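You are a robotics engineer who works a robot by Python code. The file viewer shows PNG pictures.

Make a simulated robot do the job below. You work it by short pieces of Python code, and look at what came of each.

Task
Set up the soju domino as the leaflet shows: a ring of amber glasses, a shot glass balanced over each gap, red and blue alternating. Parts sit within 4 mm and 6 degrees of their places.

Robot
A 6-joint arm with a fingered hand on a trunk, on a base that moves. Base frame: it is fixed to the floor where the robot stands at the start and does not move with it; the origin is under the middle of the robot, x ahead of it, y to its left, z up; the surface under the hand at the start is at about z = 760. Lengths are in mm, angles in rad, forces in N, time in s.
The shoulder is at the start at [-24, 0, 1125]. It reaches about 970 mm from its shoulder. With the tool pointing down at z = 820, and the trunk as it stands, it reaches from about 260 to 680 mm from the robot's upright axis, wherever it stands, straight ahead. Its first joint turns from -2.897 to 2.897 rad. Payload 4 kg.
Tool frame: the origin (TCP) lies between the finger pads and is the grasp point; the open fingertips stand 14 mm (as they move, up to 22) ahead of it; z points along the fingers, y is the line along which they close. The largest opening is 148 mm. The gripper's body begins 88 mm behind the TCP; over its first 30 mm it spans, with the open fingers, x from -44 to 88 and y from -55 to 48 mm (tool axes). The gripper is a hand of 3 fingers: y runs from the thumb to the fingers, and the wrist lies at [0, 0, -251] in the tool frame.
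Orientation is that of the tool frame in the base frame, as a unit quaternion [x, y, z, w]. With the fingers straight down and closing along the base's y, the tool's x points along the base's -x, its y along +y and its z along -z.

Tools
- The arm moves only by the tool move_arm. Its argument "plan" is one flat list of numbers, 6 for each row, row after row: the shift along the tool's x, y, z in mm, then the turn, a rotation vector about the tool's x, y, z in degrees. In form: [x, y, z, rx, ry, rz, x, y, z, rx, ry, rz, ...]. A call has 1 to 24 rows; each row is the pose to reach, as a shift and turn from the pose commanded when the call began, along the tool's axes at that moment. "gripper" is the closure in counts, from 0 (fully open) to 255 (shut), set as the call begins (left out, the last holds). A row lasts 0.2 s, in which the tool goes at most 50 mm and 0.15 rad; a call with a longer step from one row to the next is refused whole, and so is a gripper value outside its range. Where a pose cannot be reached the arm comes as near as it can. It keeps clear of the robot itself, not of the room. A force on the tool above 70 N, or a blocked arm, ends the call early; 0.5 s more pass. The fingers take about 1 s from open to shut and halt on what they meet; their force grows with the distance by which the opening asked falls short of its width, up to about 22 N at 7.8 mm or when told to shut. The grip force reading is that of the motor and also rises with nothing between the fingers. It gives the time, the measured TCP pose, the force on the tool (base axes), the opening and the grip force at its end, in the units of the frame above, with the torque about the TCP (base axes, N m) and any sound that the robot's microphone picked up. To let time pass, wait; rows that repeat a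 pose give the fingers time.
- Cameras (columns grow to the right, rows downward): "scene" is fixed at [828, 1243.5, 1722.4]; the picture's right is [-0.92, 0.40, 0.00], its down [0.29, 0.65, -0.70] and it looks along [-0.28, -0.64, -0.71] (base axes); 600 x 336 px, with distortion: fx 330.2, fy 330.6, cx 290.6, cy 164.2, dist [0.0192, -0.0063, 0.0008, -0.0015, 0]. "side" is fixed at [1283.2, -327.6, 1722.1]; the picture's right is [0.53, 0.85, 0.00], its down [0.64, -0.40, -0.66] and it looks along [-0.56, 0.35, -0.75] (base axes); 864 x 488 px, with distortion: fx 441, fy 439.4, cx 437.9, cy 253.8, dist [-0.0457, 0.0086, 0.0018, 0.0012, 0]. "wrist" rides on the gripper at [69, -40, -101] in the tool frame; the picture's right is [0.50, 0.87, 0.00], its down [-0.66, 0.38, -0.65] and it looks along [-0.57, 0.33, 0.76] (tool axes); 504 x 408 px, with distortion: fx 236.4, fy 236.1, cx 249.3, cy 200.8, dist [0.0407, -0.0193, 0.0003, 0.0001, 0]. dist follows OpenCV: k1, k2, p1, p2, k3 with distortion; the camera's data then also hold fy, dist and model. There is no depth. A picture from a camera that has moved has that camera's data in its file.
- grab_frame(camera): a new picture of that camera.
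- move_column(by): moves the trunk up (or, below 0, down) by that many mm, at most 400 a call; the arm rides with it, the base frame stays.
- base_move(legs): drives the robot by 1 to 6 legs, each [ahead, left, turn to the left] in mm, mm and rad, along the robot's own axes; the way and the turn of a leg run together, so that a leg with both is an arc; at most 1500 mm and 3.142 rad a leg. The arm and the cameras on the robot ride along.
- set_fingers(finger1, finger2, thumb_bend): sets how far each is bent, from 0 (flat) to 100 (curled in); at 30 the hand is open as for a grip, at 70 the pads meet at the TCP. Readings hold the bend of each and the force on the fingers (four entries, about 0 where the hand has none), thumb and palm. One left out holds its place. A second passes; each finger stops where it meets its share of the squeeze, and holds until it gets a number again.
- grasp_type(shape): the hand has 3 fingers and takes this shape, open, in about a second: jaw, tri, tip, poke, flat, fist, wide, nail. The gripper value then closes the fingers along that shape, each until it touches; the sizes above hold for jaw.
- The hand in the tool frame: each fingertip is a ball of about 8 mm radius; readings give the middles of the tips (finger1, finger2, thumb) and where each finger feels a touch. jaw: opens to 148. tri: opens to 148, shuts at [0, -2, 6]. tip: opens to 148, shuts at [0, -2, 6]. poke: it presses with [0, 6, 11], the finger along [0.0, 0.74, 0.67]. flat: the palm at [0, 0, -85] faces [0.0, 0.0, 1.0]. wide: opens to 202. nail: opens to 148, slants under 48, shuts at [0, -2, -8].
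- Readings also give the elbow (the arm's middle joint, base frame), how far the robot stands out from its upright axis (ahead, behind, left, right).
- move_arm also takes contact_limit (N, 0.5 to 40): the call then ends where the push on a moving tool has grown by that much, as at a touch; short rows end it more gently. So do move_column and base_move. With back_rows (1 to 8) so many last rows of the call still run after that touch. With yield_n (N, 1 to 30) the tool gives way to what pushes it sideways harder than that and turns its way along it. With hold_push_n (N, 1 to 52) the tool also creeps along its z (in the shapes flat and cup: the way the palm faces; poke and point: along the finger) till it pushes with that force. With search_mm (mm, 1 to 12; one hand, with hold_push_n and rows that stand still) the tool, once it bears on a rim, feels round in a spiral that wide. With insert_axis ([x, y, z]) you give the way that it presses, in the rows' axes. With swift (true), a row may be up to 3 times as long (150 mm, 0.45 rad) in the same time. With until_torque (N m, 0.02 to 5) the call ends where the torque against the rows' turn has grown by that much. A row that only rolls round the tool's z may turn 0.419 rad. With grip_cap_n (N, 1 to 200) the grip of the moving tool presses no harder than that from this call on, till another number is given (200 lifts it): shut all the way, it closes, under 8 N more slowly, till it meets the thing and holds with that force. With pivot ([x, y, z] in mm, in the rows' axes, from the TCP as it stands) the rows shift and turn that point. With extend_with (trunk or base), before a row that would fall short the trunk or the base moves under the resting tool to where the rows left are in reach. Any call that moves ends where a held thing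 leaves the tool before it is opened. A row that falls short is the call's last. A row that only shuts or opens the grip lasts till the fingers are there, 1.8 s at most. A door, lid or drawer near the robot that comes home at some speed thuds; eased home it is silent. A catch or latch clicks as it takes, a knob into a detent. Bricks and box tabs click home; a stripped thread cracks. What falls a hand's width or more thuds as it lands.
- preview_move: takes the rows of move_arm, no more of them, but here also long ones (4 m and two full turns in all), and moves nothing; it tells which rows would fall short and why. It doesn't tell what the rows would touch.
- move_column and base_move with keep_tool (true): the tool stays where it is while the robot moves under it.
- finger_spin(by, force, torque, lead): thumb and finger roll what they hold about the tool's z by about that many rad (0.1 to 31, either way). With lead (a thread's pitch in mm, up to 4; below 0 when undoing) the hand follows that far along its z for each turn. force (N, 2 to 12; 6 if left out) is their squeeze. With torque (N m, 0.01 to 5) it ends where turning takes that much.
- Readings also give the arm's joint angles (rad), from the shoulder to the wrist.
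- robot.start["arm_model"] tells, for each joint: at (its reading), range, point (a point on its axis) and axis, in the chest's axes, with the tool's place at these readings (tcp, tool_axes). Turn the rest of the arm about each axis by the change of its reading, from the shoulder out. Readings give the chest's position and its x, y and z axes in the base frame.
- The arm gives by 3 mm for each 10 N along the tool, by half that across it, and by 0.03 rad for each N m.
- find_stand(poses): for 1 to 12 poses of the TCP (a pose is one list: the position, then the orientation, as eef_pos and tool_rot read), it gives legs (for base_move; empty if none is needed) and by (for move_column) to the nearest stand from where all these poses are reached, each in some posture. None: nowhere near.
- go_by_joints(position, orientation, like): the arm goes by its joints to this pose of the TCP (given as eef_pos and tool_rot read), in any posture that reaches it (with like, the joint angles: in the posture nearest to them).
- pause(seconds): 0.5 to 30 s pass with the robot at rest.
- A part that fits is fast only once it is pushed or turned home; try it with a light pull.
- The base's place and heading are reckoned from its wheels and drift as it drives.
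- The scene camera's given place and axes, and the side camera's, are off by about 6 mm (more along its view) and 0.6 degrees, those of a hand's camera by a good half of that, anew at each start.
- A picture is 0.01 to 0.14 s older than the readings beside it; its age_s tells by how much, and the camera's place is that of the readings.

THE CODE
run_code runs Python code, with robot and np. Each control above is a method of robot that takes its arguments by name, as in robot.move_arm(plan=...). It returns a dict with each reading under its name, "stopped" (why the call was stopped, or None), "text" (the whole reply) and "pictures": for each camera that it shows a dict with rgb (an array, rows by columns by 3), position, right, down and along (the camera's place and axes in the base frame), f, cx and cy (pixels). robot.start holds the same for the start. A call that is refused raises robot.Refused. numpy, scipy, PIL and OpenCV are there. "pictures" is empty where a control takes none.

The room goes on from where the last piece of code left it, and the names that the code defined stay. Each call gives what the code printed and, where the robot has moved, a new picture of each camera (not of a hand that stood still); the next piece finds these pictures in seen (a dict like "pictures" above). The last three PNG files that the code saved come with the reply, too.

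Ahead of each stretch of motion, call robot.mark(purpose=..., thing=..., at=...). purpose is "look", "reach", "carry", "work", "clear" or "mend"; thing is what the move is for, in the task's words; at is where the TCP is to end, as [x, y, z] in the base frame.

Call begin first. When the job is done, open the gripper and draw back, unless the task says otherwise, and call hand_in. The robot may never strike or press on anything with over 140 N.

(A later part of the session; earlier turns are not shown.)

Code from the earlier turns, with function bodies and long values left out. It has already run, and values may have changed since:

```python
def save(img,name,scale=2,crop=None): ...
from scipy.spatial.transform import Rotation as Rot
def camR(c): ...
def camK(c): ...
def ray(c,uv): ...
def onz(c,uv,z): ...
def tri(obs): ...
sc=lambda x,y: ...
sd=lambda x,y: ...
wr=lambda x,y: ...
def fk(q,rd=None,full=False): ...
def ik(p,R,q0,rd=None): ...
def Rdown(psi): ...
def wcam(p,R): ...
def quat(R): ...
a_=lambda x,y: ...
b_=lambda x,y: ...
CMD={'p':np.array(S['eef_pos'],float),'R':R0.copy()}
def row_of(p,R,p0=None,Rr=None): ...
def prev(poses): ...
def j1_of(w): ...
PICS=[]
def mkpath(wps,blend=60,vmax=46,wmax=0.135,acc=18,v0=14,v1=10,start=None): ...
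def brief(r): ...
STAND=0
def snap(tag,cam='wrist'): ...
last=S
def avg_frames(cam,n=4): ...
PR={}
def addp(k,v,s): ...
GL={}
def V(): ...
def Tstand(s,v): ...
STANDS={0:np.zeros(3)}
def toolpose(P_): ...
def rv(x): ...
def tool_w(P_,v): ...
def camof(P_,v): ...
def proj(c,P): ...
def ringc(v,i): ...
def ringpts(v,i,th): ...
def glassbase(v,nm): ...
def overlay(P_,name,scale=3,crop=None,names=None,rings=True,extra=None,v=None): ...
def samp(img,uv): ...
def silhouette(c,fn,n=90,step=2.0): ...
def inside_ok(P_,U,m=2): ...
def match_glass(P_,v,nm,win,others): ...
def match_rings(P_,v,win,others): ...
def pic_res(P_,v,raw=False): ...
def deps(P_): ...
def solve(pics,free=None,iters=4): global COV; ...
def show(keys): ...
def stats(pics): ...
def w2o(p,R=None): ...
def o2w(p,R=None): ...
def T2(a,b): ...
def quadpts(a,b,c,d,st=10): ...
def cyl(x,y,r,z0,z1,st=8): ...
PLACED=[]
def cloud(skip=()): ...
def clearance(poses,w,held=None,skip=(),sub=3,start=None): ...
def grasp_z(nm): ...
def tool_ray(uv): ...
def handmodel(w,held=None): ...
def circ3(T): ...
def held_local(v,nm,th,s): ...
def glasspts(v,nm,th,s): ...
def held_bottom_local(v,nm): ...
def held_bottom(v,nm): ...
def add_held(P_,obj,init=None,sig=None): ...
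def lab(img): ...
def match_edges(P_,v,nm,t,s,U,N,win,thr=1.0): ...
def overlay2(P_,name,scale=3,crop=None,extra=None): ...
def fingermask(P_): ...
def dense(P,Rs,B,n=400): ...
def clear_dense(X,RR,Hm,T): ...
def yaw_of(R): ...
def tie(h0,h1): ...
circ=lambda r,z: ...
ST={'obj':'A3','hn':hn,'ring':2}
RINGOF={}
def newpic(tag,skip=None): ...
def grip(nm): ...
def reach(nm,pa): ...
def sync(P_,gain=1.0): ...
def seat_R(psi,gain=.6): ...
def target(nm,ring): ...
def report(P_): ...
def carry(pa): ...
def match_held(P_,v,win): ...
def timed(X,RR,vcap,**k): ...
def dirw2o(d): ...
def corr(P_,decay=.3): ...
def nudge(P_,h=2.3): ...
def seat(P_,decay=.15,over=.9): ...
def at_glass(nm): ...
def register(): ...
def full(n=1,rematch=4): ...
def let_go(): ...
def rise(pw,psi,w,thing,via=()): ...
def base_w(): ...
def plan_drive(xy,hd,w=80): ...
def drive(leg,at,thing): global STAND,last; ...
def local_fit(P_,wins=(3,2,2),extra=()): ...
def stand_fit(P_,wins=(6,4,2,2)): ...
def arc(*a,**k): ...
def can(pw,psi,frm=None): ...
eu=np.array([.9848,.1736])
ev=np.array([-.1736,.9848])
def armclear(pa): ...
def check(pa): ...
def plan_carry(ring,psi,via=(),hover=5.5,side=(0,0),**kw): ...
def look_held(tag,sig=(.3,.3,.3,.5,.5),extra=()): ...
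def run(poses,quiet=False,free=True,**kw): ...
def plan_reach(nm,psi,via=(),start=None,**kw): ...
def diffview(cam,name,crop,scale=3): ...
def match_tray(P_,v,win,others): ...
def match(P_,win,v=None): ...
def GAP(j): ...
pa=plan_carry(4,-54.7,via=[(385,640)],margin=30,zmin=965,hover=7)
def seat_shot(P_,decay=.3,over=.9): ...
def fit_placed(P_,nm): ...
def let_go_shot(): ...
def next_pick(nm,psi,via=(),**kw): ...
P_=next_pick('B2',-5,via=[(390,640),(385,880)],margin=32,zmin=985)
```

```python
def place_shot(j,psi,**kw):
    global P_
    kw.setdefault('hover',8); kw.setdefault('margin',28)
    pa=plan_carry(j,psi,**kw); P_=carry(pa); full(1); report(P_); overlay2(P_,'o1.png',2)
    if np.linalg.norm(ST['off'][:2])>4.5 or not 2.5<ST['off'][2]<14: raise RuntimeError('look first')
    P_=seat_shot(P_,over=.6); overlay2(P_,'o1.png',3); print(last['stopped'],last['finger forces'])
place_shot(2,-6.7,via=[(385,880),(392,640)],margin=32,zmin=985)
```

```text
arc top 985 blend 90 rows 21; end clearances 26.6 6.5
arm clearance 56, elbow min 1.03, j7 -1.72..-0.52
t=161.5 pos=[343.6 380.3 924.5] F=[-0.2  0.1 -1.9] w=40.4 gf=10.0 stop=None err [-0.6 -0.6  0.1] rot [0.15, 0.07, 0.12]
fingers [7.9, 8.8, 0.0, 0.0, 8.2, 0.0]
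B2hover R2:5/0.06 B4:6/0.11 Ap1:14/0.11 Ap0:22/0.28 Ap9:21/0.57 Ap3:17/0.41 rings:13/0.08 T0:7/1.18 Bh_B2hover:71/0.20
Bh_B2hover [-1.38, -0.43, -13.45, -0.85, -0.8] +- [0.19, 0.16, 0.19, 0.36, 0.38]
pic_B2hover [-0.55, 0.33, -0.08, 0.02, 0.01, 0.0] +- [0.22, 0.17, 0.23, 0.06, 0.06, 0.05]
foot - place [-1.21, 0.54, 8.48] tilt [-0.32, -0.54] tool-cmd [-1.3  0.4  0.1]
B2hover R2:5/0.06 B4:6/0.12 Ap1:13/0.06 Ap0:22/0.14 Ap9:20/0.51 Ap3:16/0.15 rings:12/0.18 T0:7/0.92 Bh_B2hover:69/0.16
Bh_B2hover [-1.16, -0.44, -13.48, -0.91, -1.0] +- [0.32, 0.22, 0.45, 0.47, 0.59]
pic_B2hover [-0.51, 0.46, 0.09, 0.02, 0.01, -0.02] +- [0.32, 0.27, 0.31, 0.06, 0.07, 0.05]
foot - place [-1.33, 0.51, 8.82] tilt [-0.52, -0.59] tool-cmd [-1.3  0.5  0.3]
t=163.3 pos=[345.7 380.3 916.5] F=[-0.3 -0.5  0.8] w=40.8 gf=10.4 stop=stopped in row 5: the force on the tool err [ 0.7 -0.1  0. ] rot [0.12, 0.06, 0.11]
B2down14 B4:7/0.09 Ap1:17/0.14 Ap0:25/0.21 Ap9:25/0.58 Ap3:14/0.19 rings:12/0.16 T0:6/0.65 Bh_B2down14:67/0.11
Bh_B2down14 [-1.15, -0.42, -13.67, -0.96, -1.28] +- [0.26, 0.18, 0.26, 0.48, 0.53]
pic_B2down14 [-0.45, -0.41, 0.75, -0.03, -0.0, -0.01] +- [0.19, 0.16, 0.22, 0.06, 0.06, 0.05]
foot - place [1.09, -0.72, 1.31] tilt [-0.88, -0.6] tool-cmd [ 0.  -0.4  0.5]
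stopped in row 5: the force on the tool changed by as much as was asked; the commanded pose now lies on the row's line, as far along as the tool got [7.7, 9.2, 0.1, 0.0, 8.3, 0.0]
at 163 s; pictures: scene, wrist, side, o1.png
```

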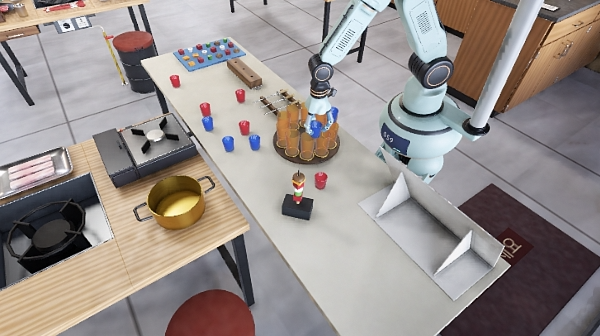

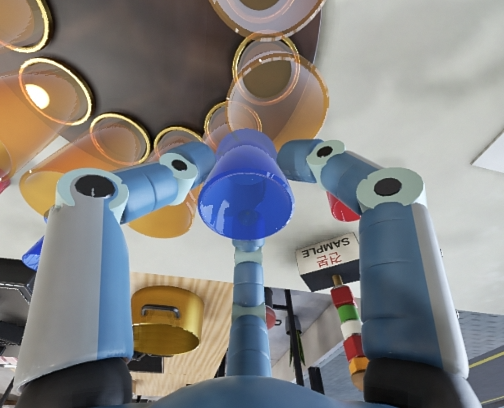

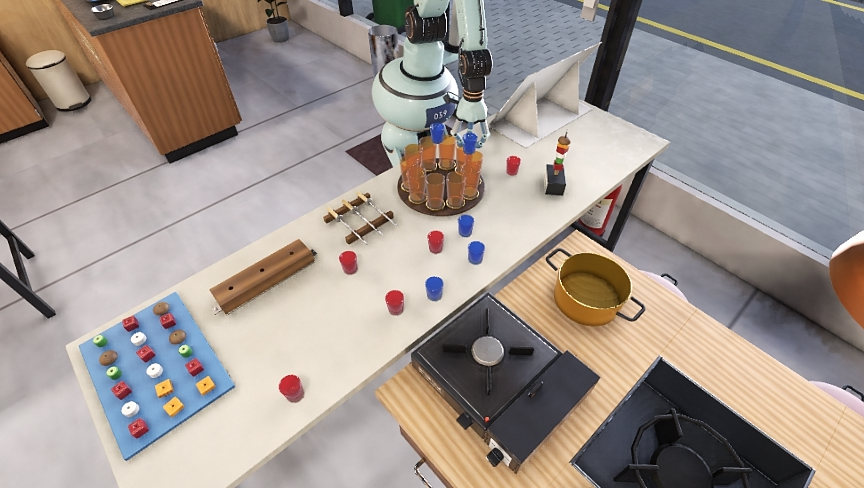

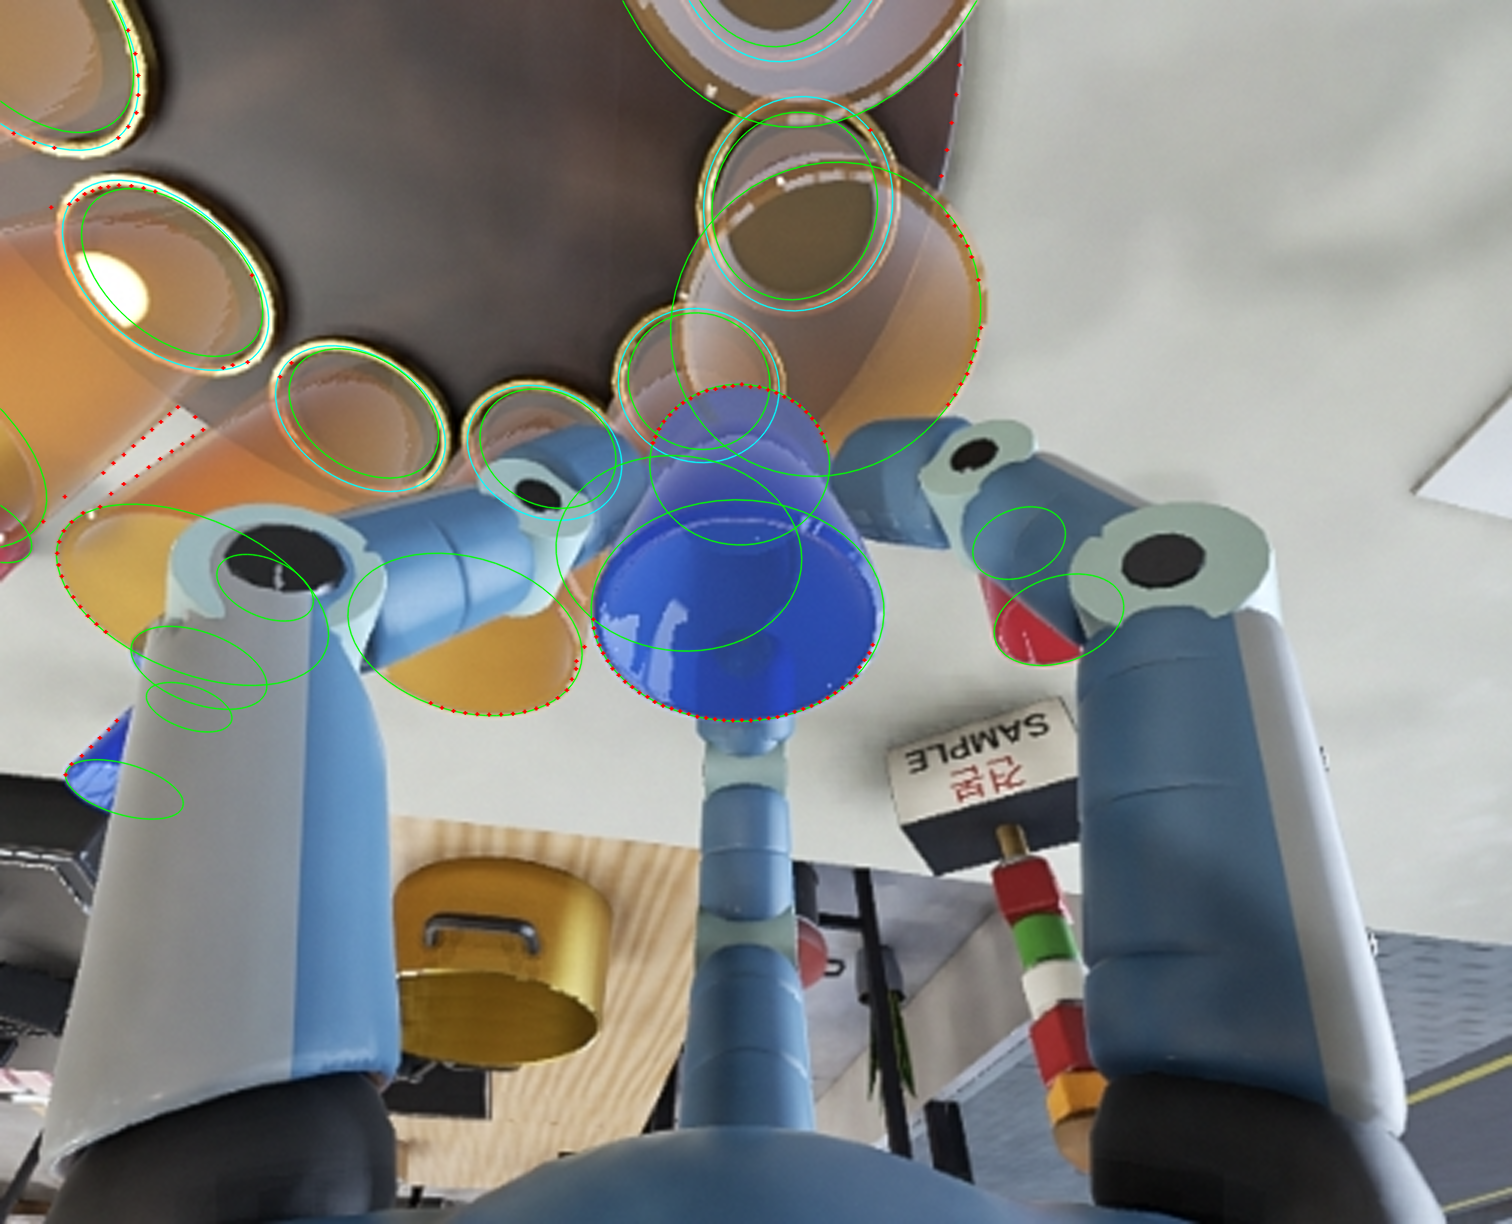

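```python
def drive(leg,at,thing):
    global STAND,last
    e=np.array(last['eef_pos'])-CMD['p']; er=Rot.from_matrix(Rot.from_quat(last['tool_rot']).as_matrix()@CMD['R'].T).as_rotvec(); Rs,ts=Tstand(STAND,V())
    robot.mark(purpose='reach',thing=thing,at=[float(x) for x in at]); r=robot.base_move(legs=[leg]); last=r; print(brief(r),r['robot x, y, heading'],r['chest position'])
    if r['stopped']: print(r['text'])
    b1=np.array(r['robot x, y, heading']); CMD['p']=np.array(r['eef_pos'])-.4*e; CMD['R']=Rot.from_rotvec(-.5*er).as_matrix()@Rot.from_quat(r['tool_rot']).as_matrix()
    STAND+=1; o=np.r_[b1[:2],0]; STANDS[STAND]=o; sh_=Rs@o+ts-o
    addp('st%d'%STAND,[sh_[0],sh_[1],np.degrees(np.arctan2(Rs[1,0],Rs[0,0]))],[15,15,1.5])
let_go_shot(); rise([465,347,995],-35,68,'blue shot glass')
leg,at,cm=plan_drive(43*eu-10*ev,25,68)
if cm>35:
    drive(leg,at,'blue shot glass'); P_=newpic('st3'); fingermask(P_); overlay(P_,'o1.png',3)
```

```text
t=164.4 pos=[345.7 380.3 916.4] F=[-0.4  0.1  0.5] w=69.0 gf=0.2 stop=None err [ 0.7 -0.1 -0.1] rot [0.12, 0.06, 0.11]
released Bp2 foot - place [1.33, -0.68, 1.06] middle [0.99, -0.82] tilt [-0.78, -0.3]
Bp2free R1:16/0.16 Ap1:22/0.13 Ap0:9/0.22 Ap9:21/0.51 Ap3:15/0.30 rings:11/0.13 T0:6/0.58 Bh_Bp2free:106/0.11
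rise clearance [ 9.6  8.6 10.3 16.1 22.  26.4 30.7 35.1 39.6 43.3 46.5 51.  58.7 60.  60. ]
arm clearance 267, elbow min 1.62, j7 -1.72..-1.22
t=166.2 pos=[473.4 346.3 996.9] F=[ 0.4 -0.1 -0.3] w=69.1 gf=0.1 stop=None err [ 1.2 -0.6  1.9] rot [-0.22, 0.07, 0.16]
leg [-61.04347915138189, -471.6734698032008, 0.27093936504921545] hand clearance 60.0 hand ends [559.8  18.5 995.5]
t=171.0 pos=[568.5  19.3 997.5] F=[ 0.  -0.8 -0.5] w=69.1 gf=0.2 stop=None [53.8, 3.4, 0.438] [2.2, -20.1, 1128.7]
at 171 s; pictures: scene, wrist, side, o3.png, o1.png
```

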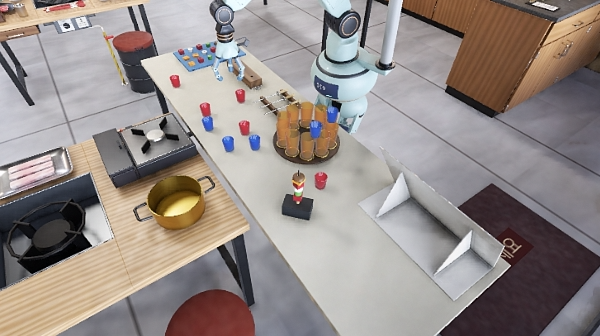

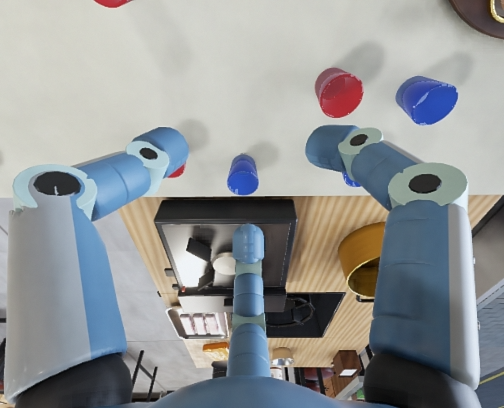

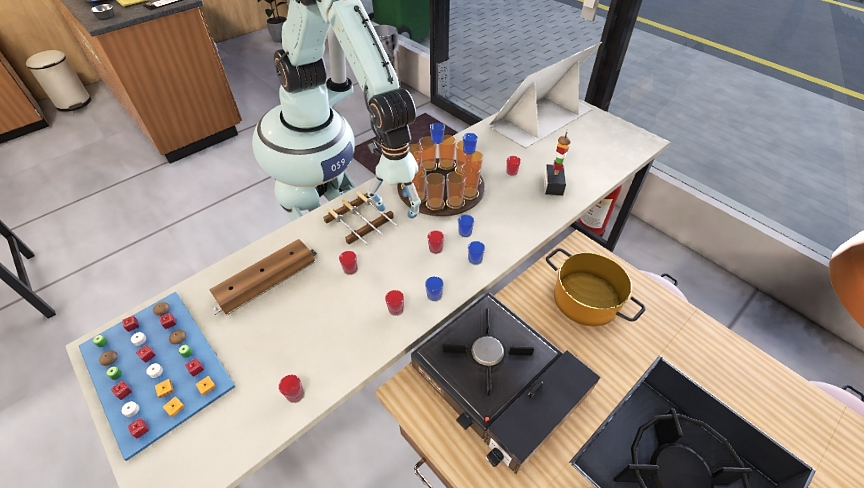

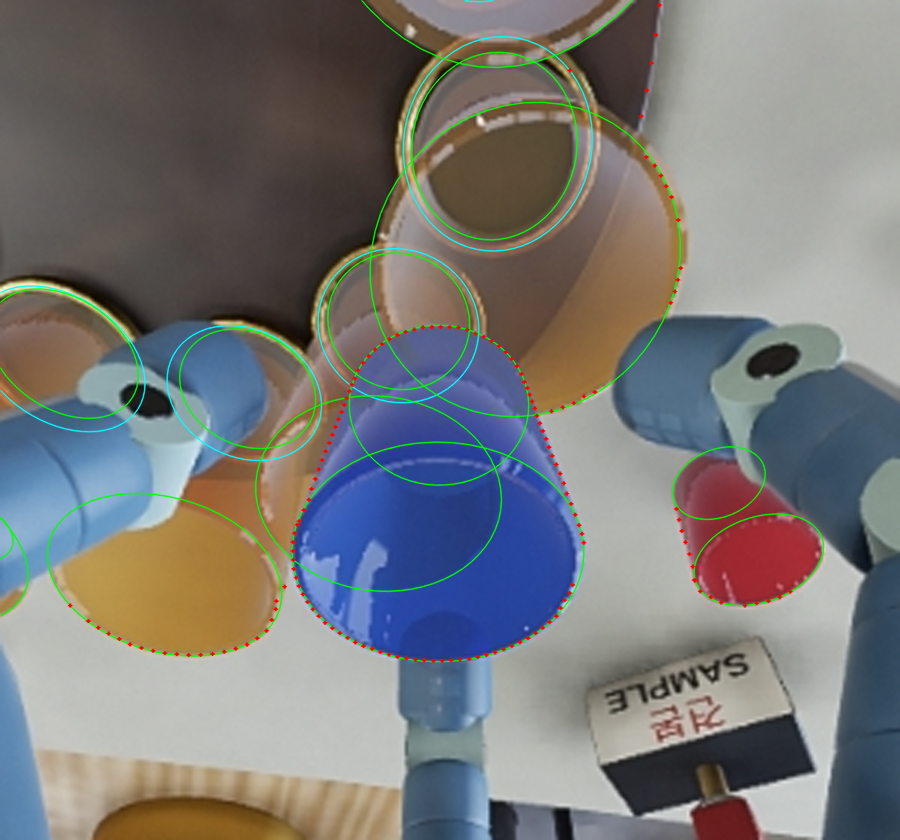

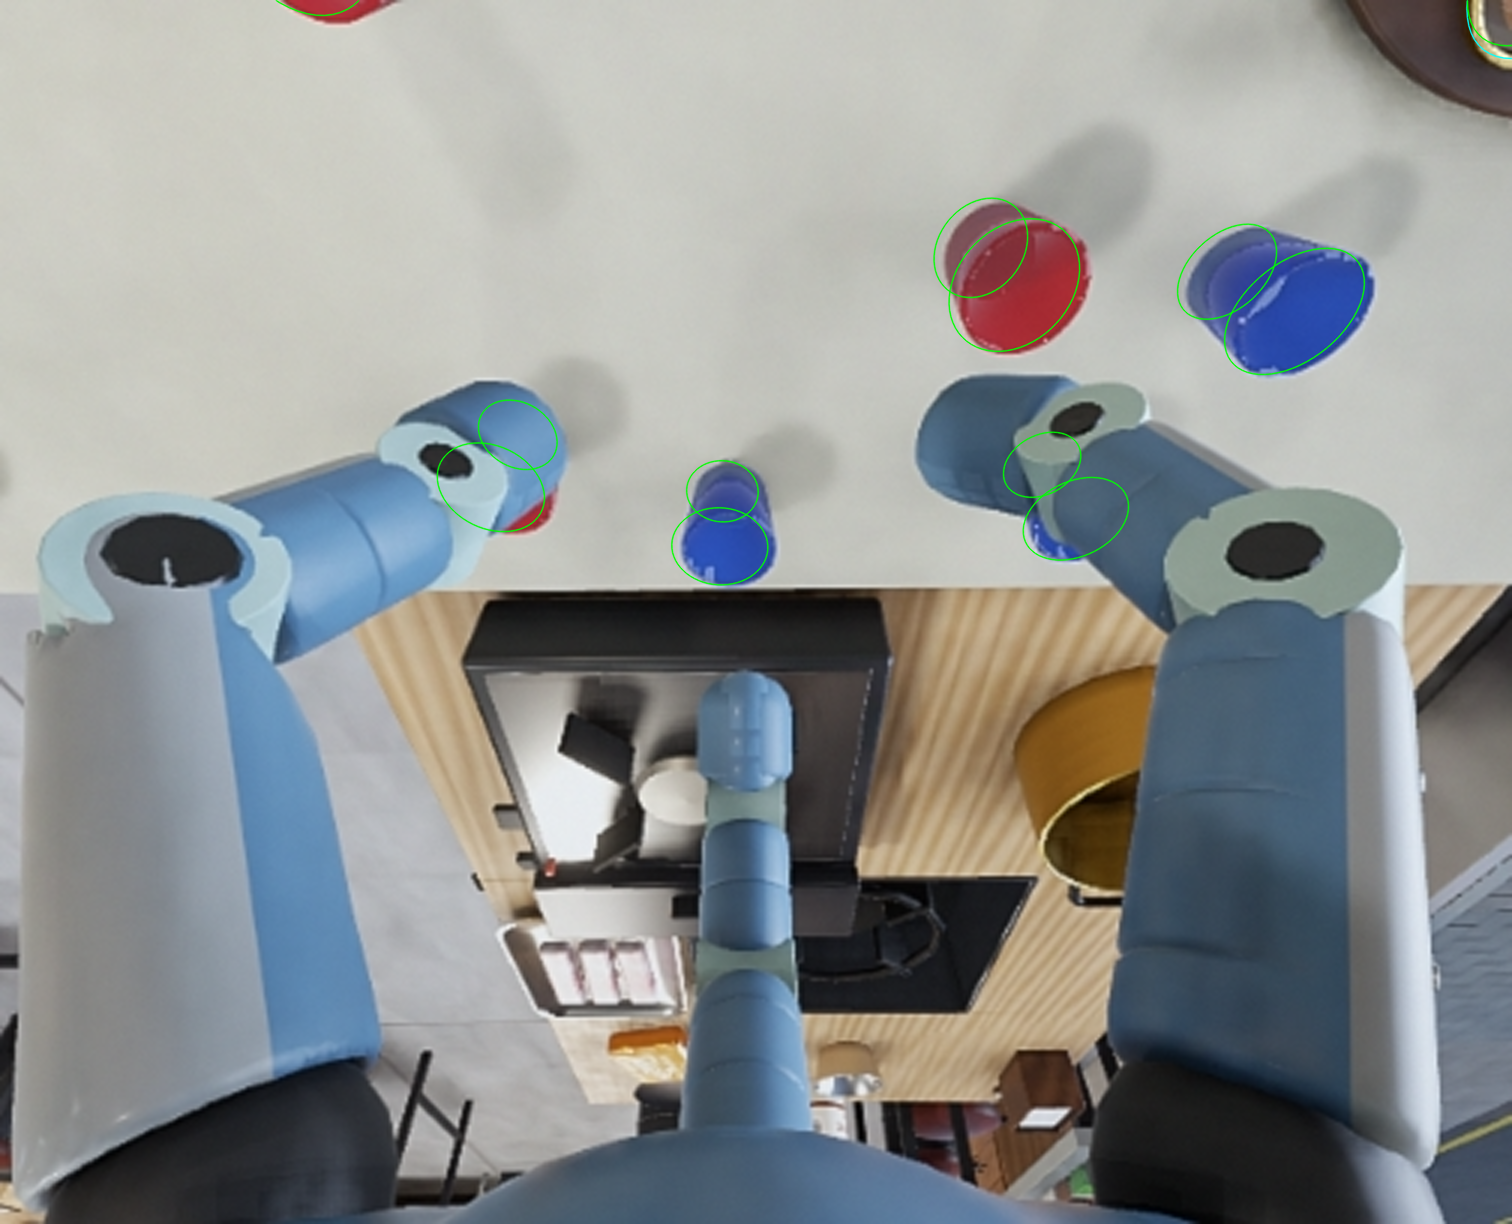

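```python
stand_fit(P_,(6,4,2,2)); overlay2(P_,'o1.png',2); v=V()
print('base',base_w(),base_w()[0]@eu,base_w()[0]@ev)
for nm,ps in [('B5',-25),('B4',0),('B3',25),('R1',20),('R2',-10),('R4',-25),('R3',-5)]: print(nm,can(np.r_[v[nm],801],ps))
for j,ps in [(8,-30.7),(0,41.3),(6,17.3),(3,29.3),(1,-42.7),(5,-18.7),(9,5.3)]: print(j,can(np.r_[GAP(j)[:2],916],ps))
def seat_shot(P_,decay=.8,over=.9):
    d=corr(P_,decay); p0=CMD['p'].copy(); R=CMD['R']; e=w2o(tool_w(P_,V())[0])-CMD['p']; tot=-d[2]-.8+over; zs=[]; z=0
    while z<tot-.3:
        left=tot-z; z=min(tot,z+(2.8 if left>6 else 1.8 if left>3.2 else 1.0)); zs.append(z)
    zs[-1]=tot
    r=run([(p0+[d[0],d[1],-z],R) for z in zs],contact_limit=2.0,free=False); ST['n']=ST.get('n',0)+1
    return look_held(ST['obj']+'down%d'%ST['n'],sig=(.4,.4,.8,1,1))
def place_shot(j,psi,**kw):
    global P_
    kw.setdefault('hover',8); kw.setdefault('margin',28)
    pa=plan_carry(j,psi,**kw); P_=carry(pa); full(1); report(P_); overlay2(P_,'o1.png',2)
    if np.linalg.norm(ST['off'][:2])>4.5 or not 2.5<ST['off'][2]<14: raise RuntimeError('look first')
    P_=seat_shot(P_,over=1.3); overlay2(P_,'o1.png',3); print(last['stopped'],last['finger forces'])
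pa=plan_reach('B5',-25); reach('B5',pa); P_=at_glass('B5'); overlay2(P_,'o2.png',2); full(1); show(['st3'])
```

```text
st3 R2:39/0.14 R4:8/0.13 B3:43/0.10 B5:27/0.16 T0:12/0.46
st3 [-8.32, -2.93, -0.17] +- [0.67, 1.11, 0.09]
st3 [-8.3, -3.01, -0.16] +- [0.7, 1.19, 0.1]
base (array([45.5,  0.4]), np.float64(0.43516594610410564)) 44.879026802637505 -7.516912236696362
B5 every row is in reach
B4 every row is in reach
B3 every row is in reach
R1 every row is in reach
R2 every row is in reach
R4 every row is in reach
R3 every row is in reach
8 every row is in reach
0 every row is in reach
6 every row is in reach
3 every row is in reach
1 every row is in reach
5 every row is in reach
9 every row is in reach
arc top 997 blend 130 rows 10; end clearances 60.0 9.3
arm clearance 280, elbow min 0.93, j7 -1.20..-1.10
t=173.4 pos=[703.   34.3 800. ] F=[ 0.2 -0.3 -0.1] w=69.1 gf=0.0 stop=None err [ 0.9 -0.9 -1. ] rot [-0.2, 0.16, 0.24]
glass - tool [-0.1  0.1] z off -1.1
t=175.1 pos=[703.   34.2 799.8] F=[-0.9  0.   0.4] w=40.0 gf=6.7 stop=None err [ 0.7 -0.7 -1. ] rot [-0.17, 0.14, 0.2]
fingers [6.6, 6.7, 0.1, 0.0, 6.6, 0.0] [[17.4, 11.9, 5.2], [-20.4, 11.3, 5.3], [-1.1, -20.7, 5.4]]
B5grip R3:55/0.14 Bh_B5grip:75/0.17
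Bh_B5grip [-0.5, 0.55, -13.74, -0.63, -0.22] +- [0.37, 0.24, 0.3, 0.58, 0.76]
pic_B5grip [-0.59, 0.01, -0.3, -0.0, 0.01, -0.02] +- [0.2, 0.23, 0.28, 0.07, 0.07, 0.07]
foot in tool [-0.6  0.9 37.4] moved [0.8 0.3]
st3 [-8.73, -3.05, -0.15] +- [0.44, 1.0, 0.08]
at 175 s; pictures: scene, wrist, side, o1.png, o2.png
```

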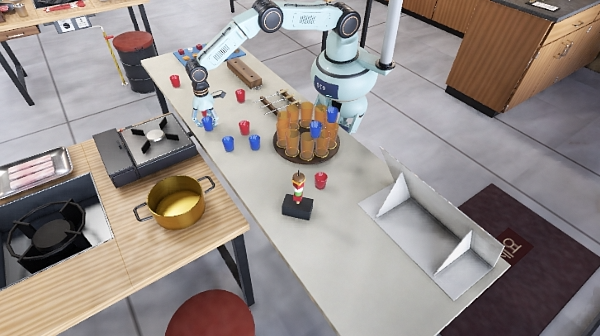

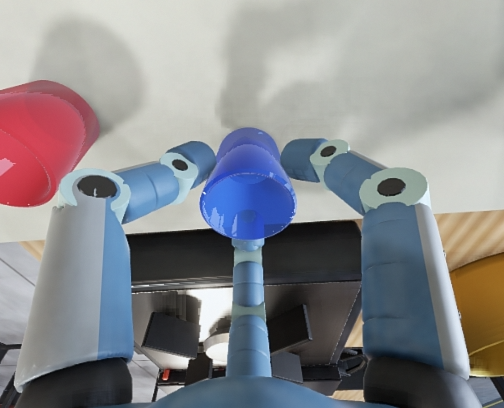

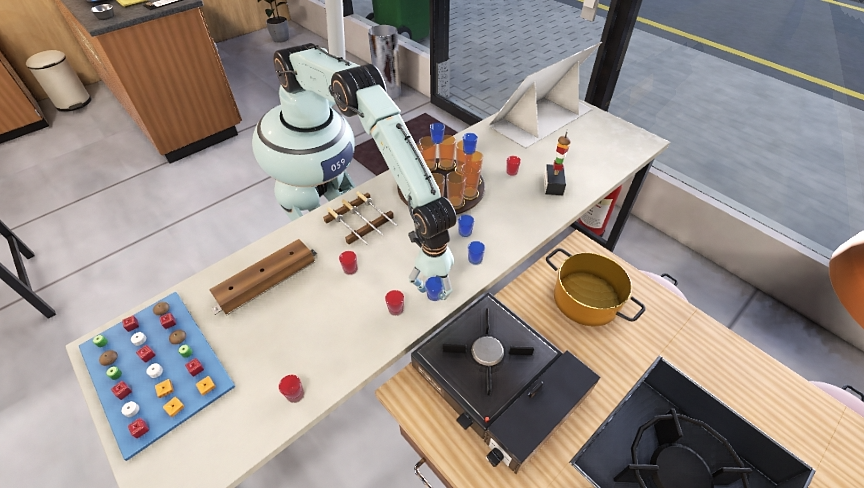

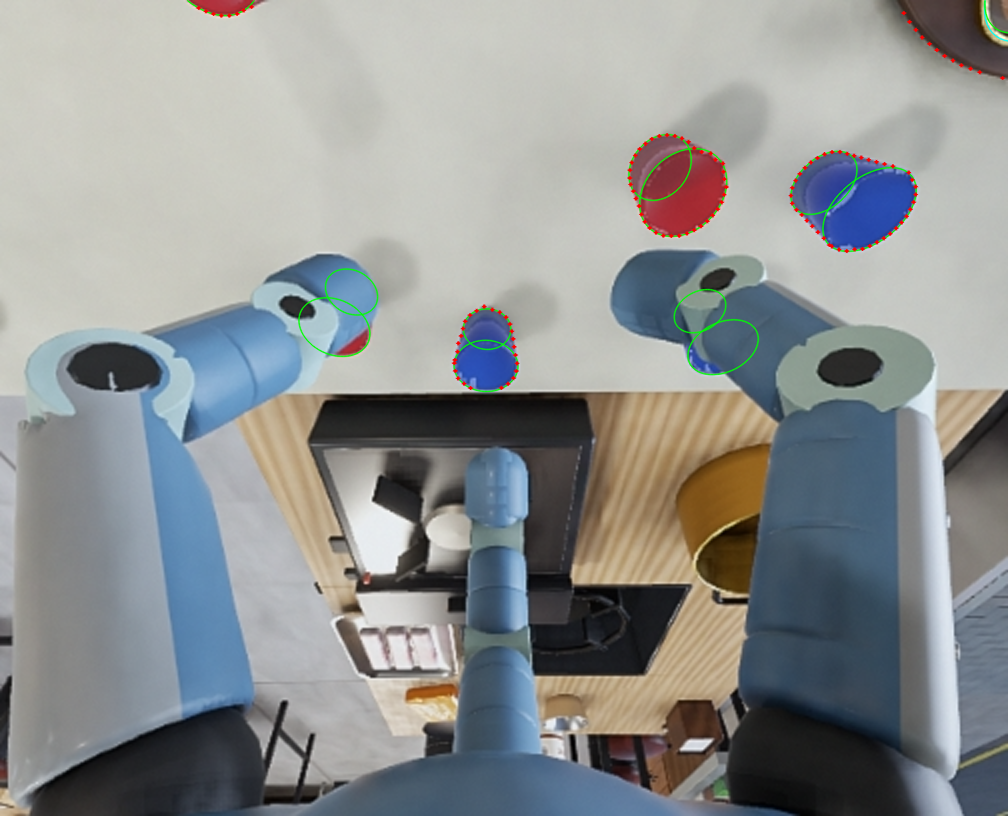

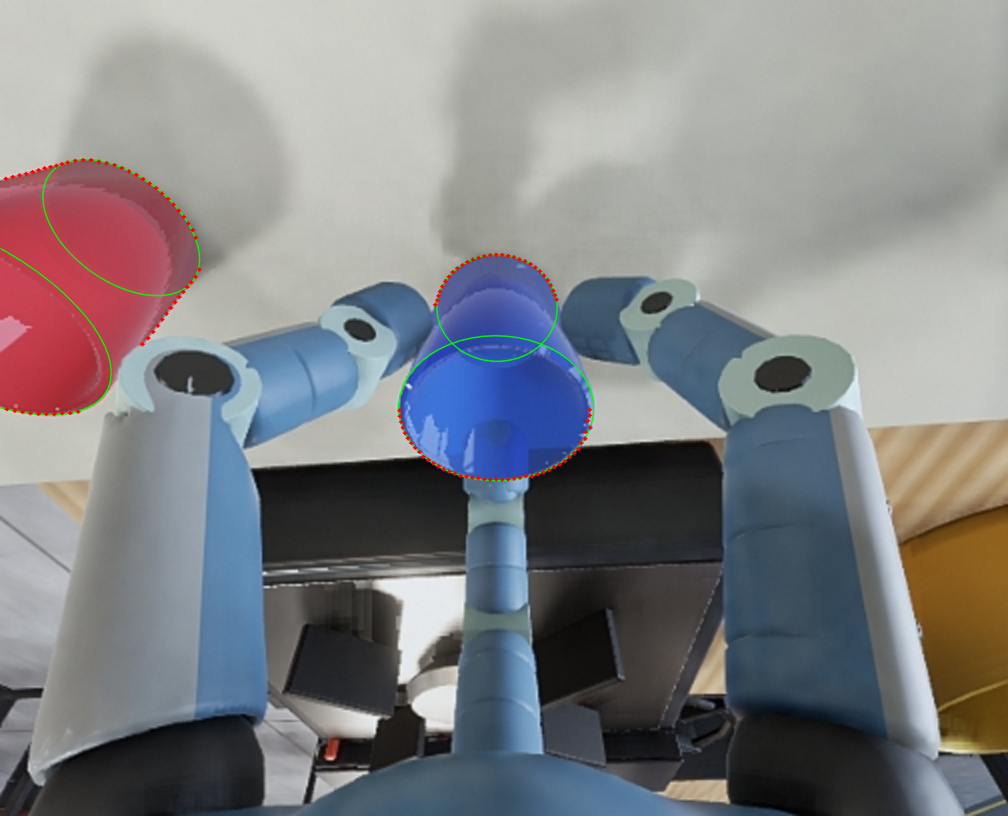

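```python
place_shot(8,-30.7,zmin=962); show(['st3'])
```

```text
arc top 962 blend 130 rows 14; end clearances 32.7 6.1
arm clearance 295, elbow min 0.94, j7 -1.10..-0.48
t=178.3 pos=[382.1 199.2 923.2] F=[ 0.5  0.5 -1.1] w=39.9 gf=10.1 stop=None err [ 0.  -1.2 -0.3] rot [-0.06, 0.48, 0.06]
fingers [8.2, 9.0, 0.0, 0.0, 8.4, 0.0]
B5hover R2:24/0.12 R4:21/0.14 B3:13/0.14 B4:6/0.21 Ap2:15/0.61 Ap1:18/0.27 Ap0:12/0.24 Ap8:23/0.34 Ap7:13/0.49 rings:10/0.48 T0:9/0.26 Bh_B5hover:72/0.27
Bh_B5hover [-0.9, 0.52, -14.22, -0.81, -0.52] +- [0.19, 0.15, 0.19, 0.36, 0.38]
pic_B5hover [-0.36, -0.79, 0.19, -0.03, 0.01, 0.14] +- [0.14, 0.12, 0.18, 0.04, 0.06, 0.03]
foot - place [-0.27, -2.02, 8.16] tilt [0.01, -0.19] tool-cmd [-0.5 -1.5 -0.2]
B5hover R2:23/0.15 R4:21/0.09 B3:13/0.11 B4:6/0.26 Ap2:16/0.38 Ap1:17/0.21 Ap0:12/0.20 Ap8:25/0.13 Ap7:13/0.29 rings:10/0.38 T0:9/0.17 Bh_B5hover:71/0.21
Bh_B5hover [-0.79, 0.43, -14.28, -0.96, -0.64] +- [0.31, 0.22, 0.43, 0.48, 0.6]
pic_B5hover [-0.05, -0.18, 0.12, -0.02, -0.01, 0.06] +- [0.38, 0.4, 0.21, 0.05, 0.06, 0.05]
foot - place [-0.35, -2.11, 8.22] tilt [-0.19, -0.26] tool-cmd [-0.2 -0.9 -0.3]
t=180.1 pos=[381.5 202.3 915.6] F=[0.2 0.1 1.5] w=40.1 gf=10.3 stop=stopped in row 5: the force on the tool ch err [-0.8  0.8  0. ] rot [0.06, 0.38, 0.16]
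B5down15 R2:26/0.14 R4:18/0.10 B3:13/0.14 B4:9/0.21 Ap2:16/0.22 Ap1:14/0.24 Ap0:15/0.11 Ap8:27/0.18 Ap7:12/0.34 rings:13/0.37 T0:6/0.19 Bh_B5down15:70/0.15
Bh_B5down15 [-0.79, 0.44, -14.54, -1.24, -0.97] +- [0.25, 0.18, 0.26, 0.48, 0.53]
pic_B5down15 [0.95, -0.74, 0.13, -0.05, -0.01, 0.01] +- [0.13, 0.11, 0.17, 0.04, 0.05, 0.03]
foot - place [0.66, 0.02, 1.14] tilt [-0.71, -0.41] tool-cmd [ 0.3 -0.2  0.2]
stopped in row 5: the force on the tool changed by as much as was asked; the commanded pose now lies on the row's line, as far along as the tool got [8.8, 9.6, 0.1, 0.1, 8.5, 0.0]
st3 [-8.74, -4.38, -0.04] +- []
at 180 s; pictures: scene, wrist, side, o1.png
```

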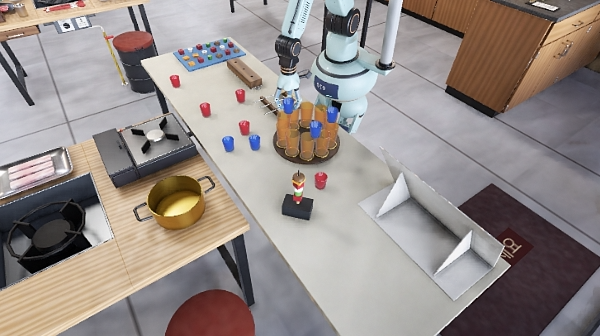

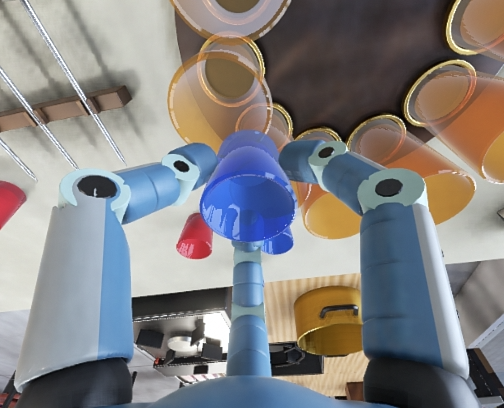

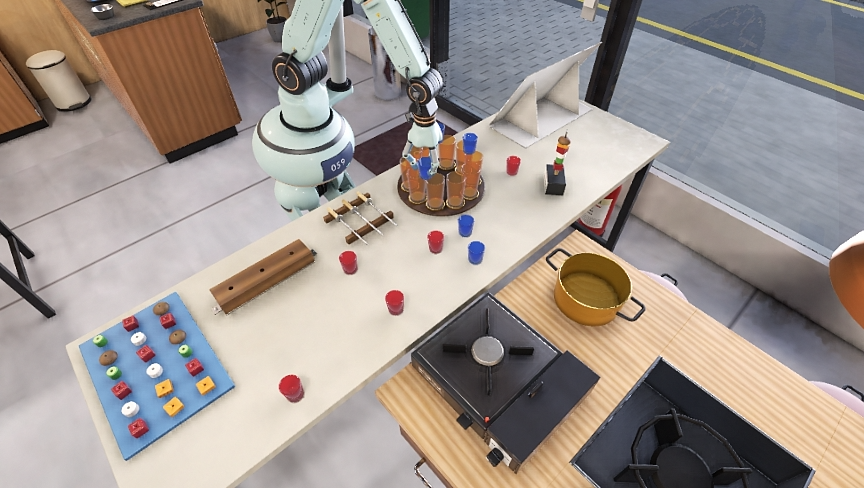

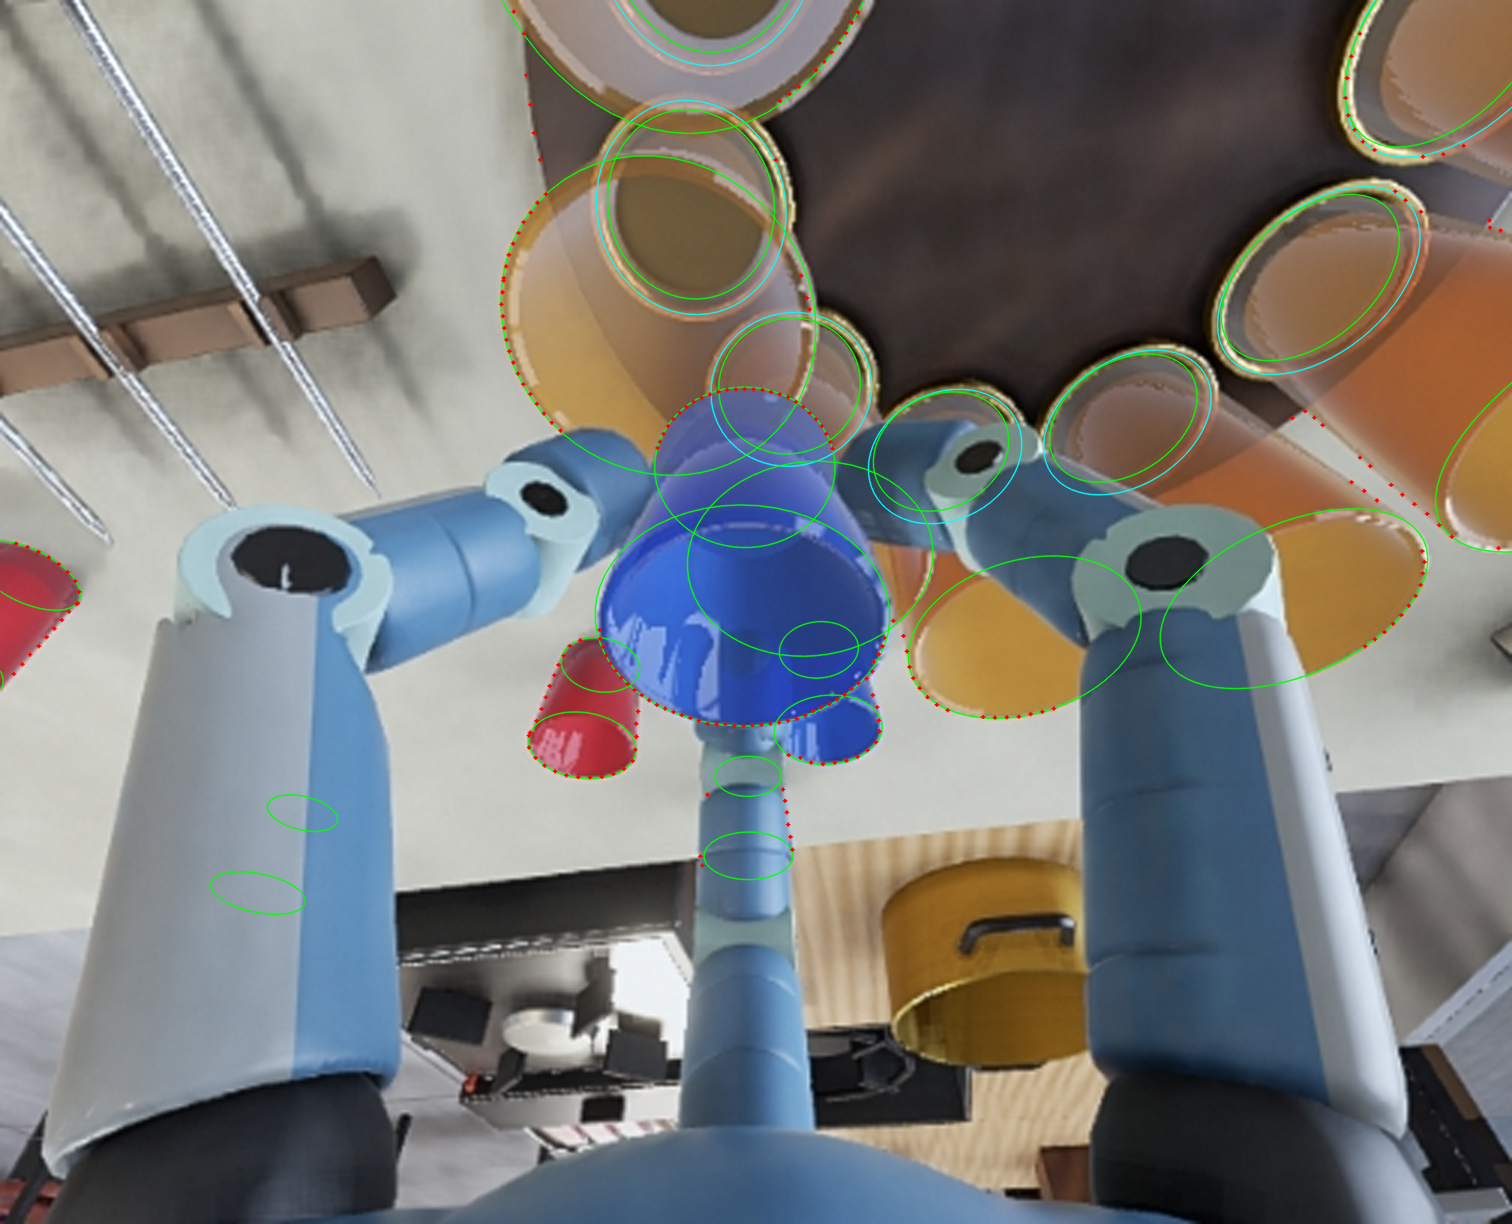

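```python
_fm=fingermask
def fingermask(P_):
    m=_fm(P_)
    if 'held' in P_: m[(246 if GL[P_['held']]=='S' else 260):310,229:268]=1
    return m
for q in PICS:
    if q['tag'] in ('B5hover','B5down15'): fingermask(q); match(q,2)
def place_shot(j,psi,**kw):
    global P_
    kw.setdefault('hover',8); kw.setdefault('margin',28); kw.setdefault('zmin',962)
    pa=plan_carry(j,psi,**kw); P_=carry(pa); full(1); report(P_); overlay2(P_,'o1.png',2)
    if np.linalg.norm(ST['off'][:2])>4.5 or not 2.5<ST['off'][2]<14: raise RuntimeError('look first')
    P_=seat_shot(P_,over=.8); overlay2(P_,'o1.png',3); print(last['stopped'],last['finger forces'])
P_=next_pick('B4',5); overlay2(P_,'o2.png',2); full(1)
place_shot(0,41.3)
```

```text
arc top 1000 blend 130 rows 14; end clearances 7.8 9.3
arm clearance 264, elbow min 1.02, j7 -1.35..-0.48
t=181.2 pos=[381.5 202.4 915.5] F=[ 1.  -0.5  0.7] w=68.0 gf=0.1 stop=None err [-0.8  0.9 -0.1] rot [0.06, 0.38, 0.16]
released Bp8 foot - place [0.76, -0.0, 0.98] middle [0.46, 0.03] tilt [-0.66, 0.08]
Bp8free R2:27/0.17 B3:10/0.16 Ap2:10/0.33 Ap0:22/0.10 Ap8:25/0.18 Ap7:13/0.41 rings:13/0.36 T0:6/0.24 Bh_Bp8free:109/0.19
t=184.3 pos=[655.5 202.9 801.3] F=[-0.9  0.1  0.3] w=68.0 gf=0.1 stop=None err [-1.1  2.7  0.3] rot [-0.11, -0.01, -0.23]
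glass - tool [ 0.4 -1.8] z off 0.5
t=186.0 pos=[655.6 202.9 801.5] F=[ 0.   0.2 -0.2] w=40.9 gf=10.2 stop=None err [-0.7  2.   0.5] rot [0.02, 0.0, -0.19]
fingers [6.9, 5.6, 0.0, 0.1, 7.0, 0.1] [[19.1, 10.1, 4.9], [-21.7, 11.1, 5.1], [-0.4, -21.9, 5.4]]
B4grip Bh_B4grip:69/0.10
Bh_B4grip [-0.74, -0.76, -11.74, -0.87, -0.33] +- [0.42, 0.26, 0.34, 0.58, 0.76]
pic_B4grip [0.0, 0.0, -0.09, 0.0, 0.0, 0.0] +- [0.6, 0.6, 0.41, 0.07, 0.07, 0.07]
foot in tool [-0.9 -0.2 39.4] moved [0.5 1.7]
arc top 962 blend 130 rows 12; end clearances 29.7 8.1
arm clearance 280, elbow min 1.04, j7 -1.57..-1.35
t=188.9 pos=[430.1 306.3 925.4] F=[ 0.5  0.  -1. ] w=40.7 gf=10.1 stop=None err [-0.  -0.8 -0. ] rot [0.07, 0.31, 0.0]
fingers [8.3, 8.2, 0.0, 0.1, 9.8, 0.0]
B4hover R1:24/0.16 B3:61/0.18 Ap0:21/0.20 Ap4:16/0.27 Ap3:15/0.34 rings:11/0.16 T0:8/0.12 Bh_B4hover:71/0.14
Bh_B4hover [-0.89, -0.65, -12.02, -0.73, -0.45] +- [0.19, 0.15, 0.19, 0.35, 0.37]
pic_B4hover [-0.0, -0.29, 0.08, -0.02, 0.01, -0.02] +- [0.16, 0.15, 0.19, 0.06, 0.05, 0.04]
foot - place [-0.29, -0.61, 8.47] tilt [0.29, -0.42] tool-cmd [-0.2 -0.7  0.2]
B4hover R1:24/0.11 B3:60/0.15 Ap0:21/0.14 Ap4:18/0.16 Ap3:15/0.40 rings:12/0.23 T0:8/0.12 Bh_B4hover:71/0.14
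Bh_B4hover [-0.77, -0.65, -12.11, -0.7, -0.59] +- [0.32, 0.22, 0.43, 0.46, 0.59]
pic_B4hover [-0.04, -0.29, 0.08, -0.01, 0.01, 0.0] +- [0.31, 0.29, 0.22, 0.06, 0.05, 0.05]
foot - place [-0.35, -0.74, 8.56] tilt [0.16, -0.5] tool-cmd [-0.3 -0.7  0.2]
t=190.8 pos=[430.9 306.2 917.8] F=[ 0.1 -0.7  1. ] w=40.7 gf=10.1 stop=stopped in row 5: the force on the tool err [ 0.6 -0.9  0. ] rot [0.17, 0.3, 0.15]
B4down16 R1:23/0.09 B3:61/0.18 Ap0:21/0.21 Ap4:13/0.13 Ap3:18/0.44 rings:11/0.23 T0:8/0.08 Bh_B4down16:71/0.11
Bh_B4down16 [-0.75, -0.69, -12.29, -0.42, -0.74] +- [0.25, 0.19, 0.26, 0.46, 0.52]
pic_B4down16 [-0.59, 0.24, 0.02, -0.01, 0.01, -0.08] +- [0.15, 0.14, 0.18, 0.06, 0.05, 0.04]
foot - place [-0.05, -0.38, 0.92] tilt [-0.15, -0.43] tool-cmd [-0.3 -0.4 -0.1]
stopped in row 5: the force on the tool changed by as much as was asked; the commanded pose now lies on the row's line, as far along as the tool got [8.6, 8.1, 0.1, 0.0, 9.6, 0.0]
at 191 s; pictures: scene, wrist, side, o3.png, o2.png, o1.png
```

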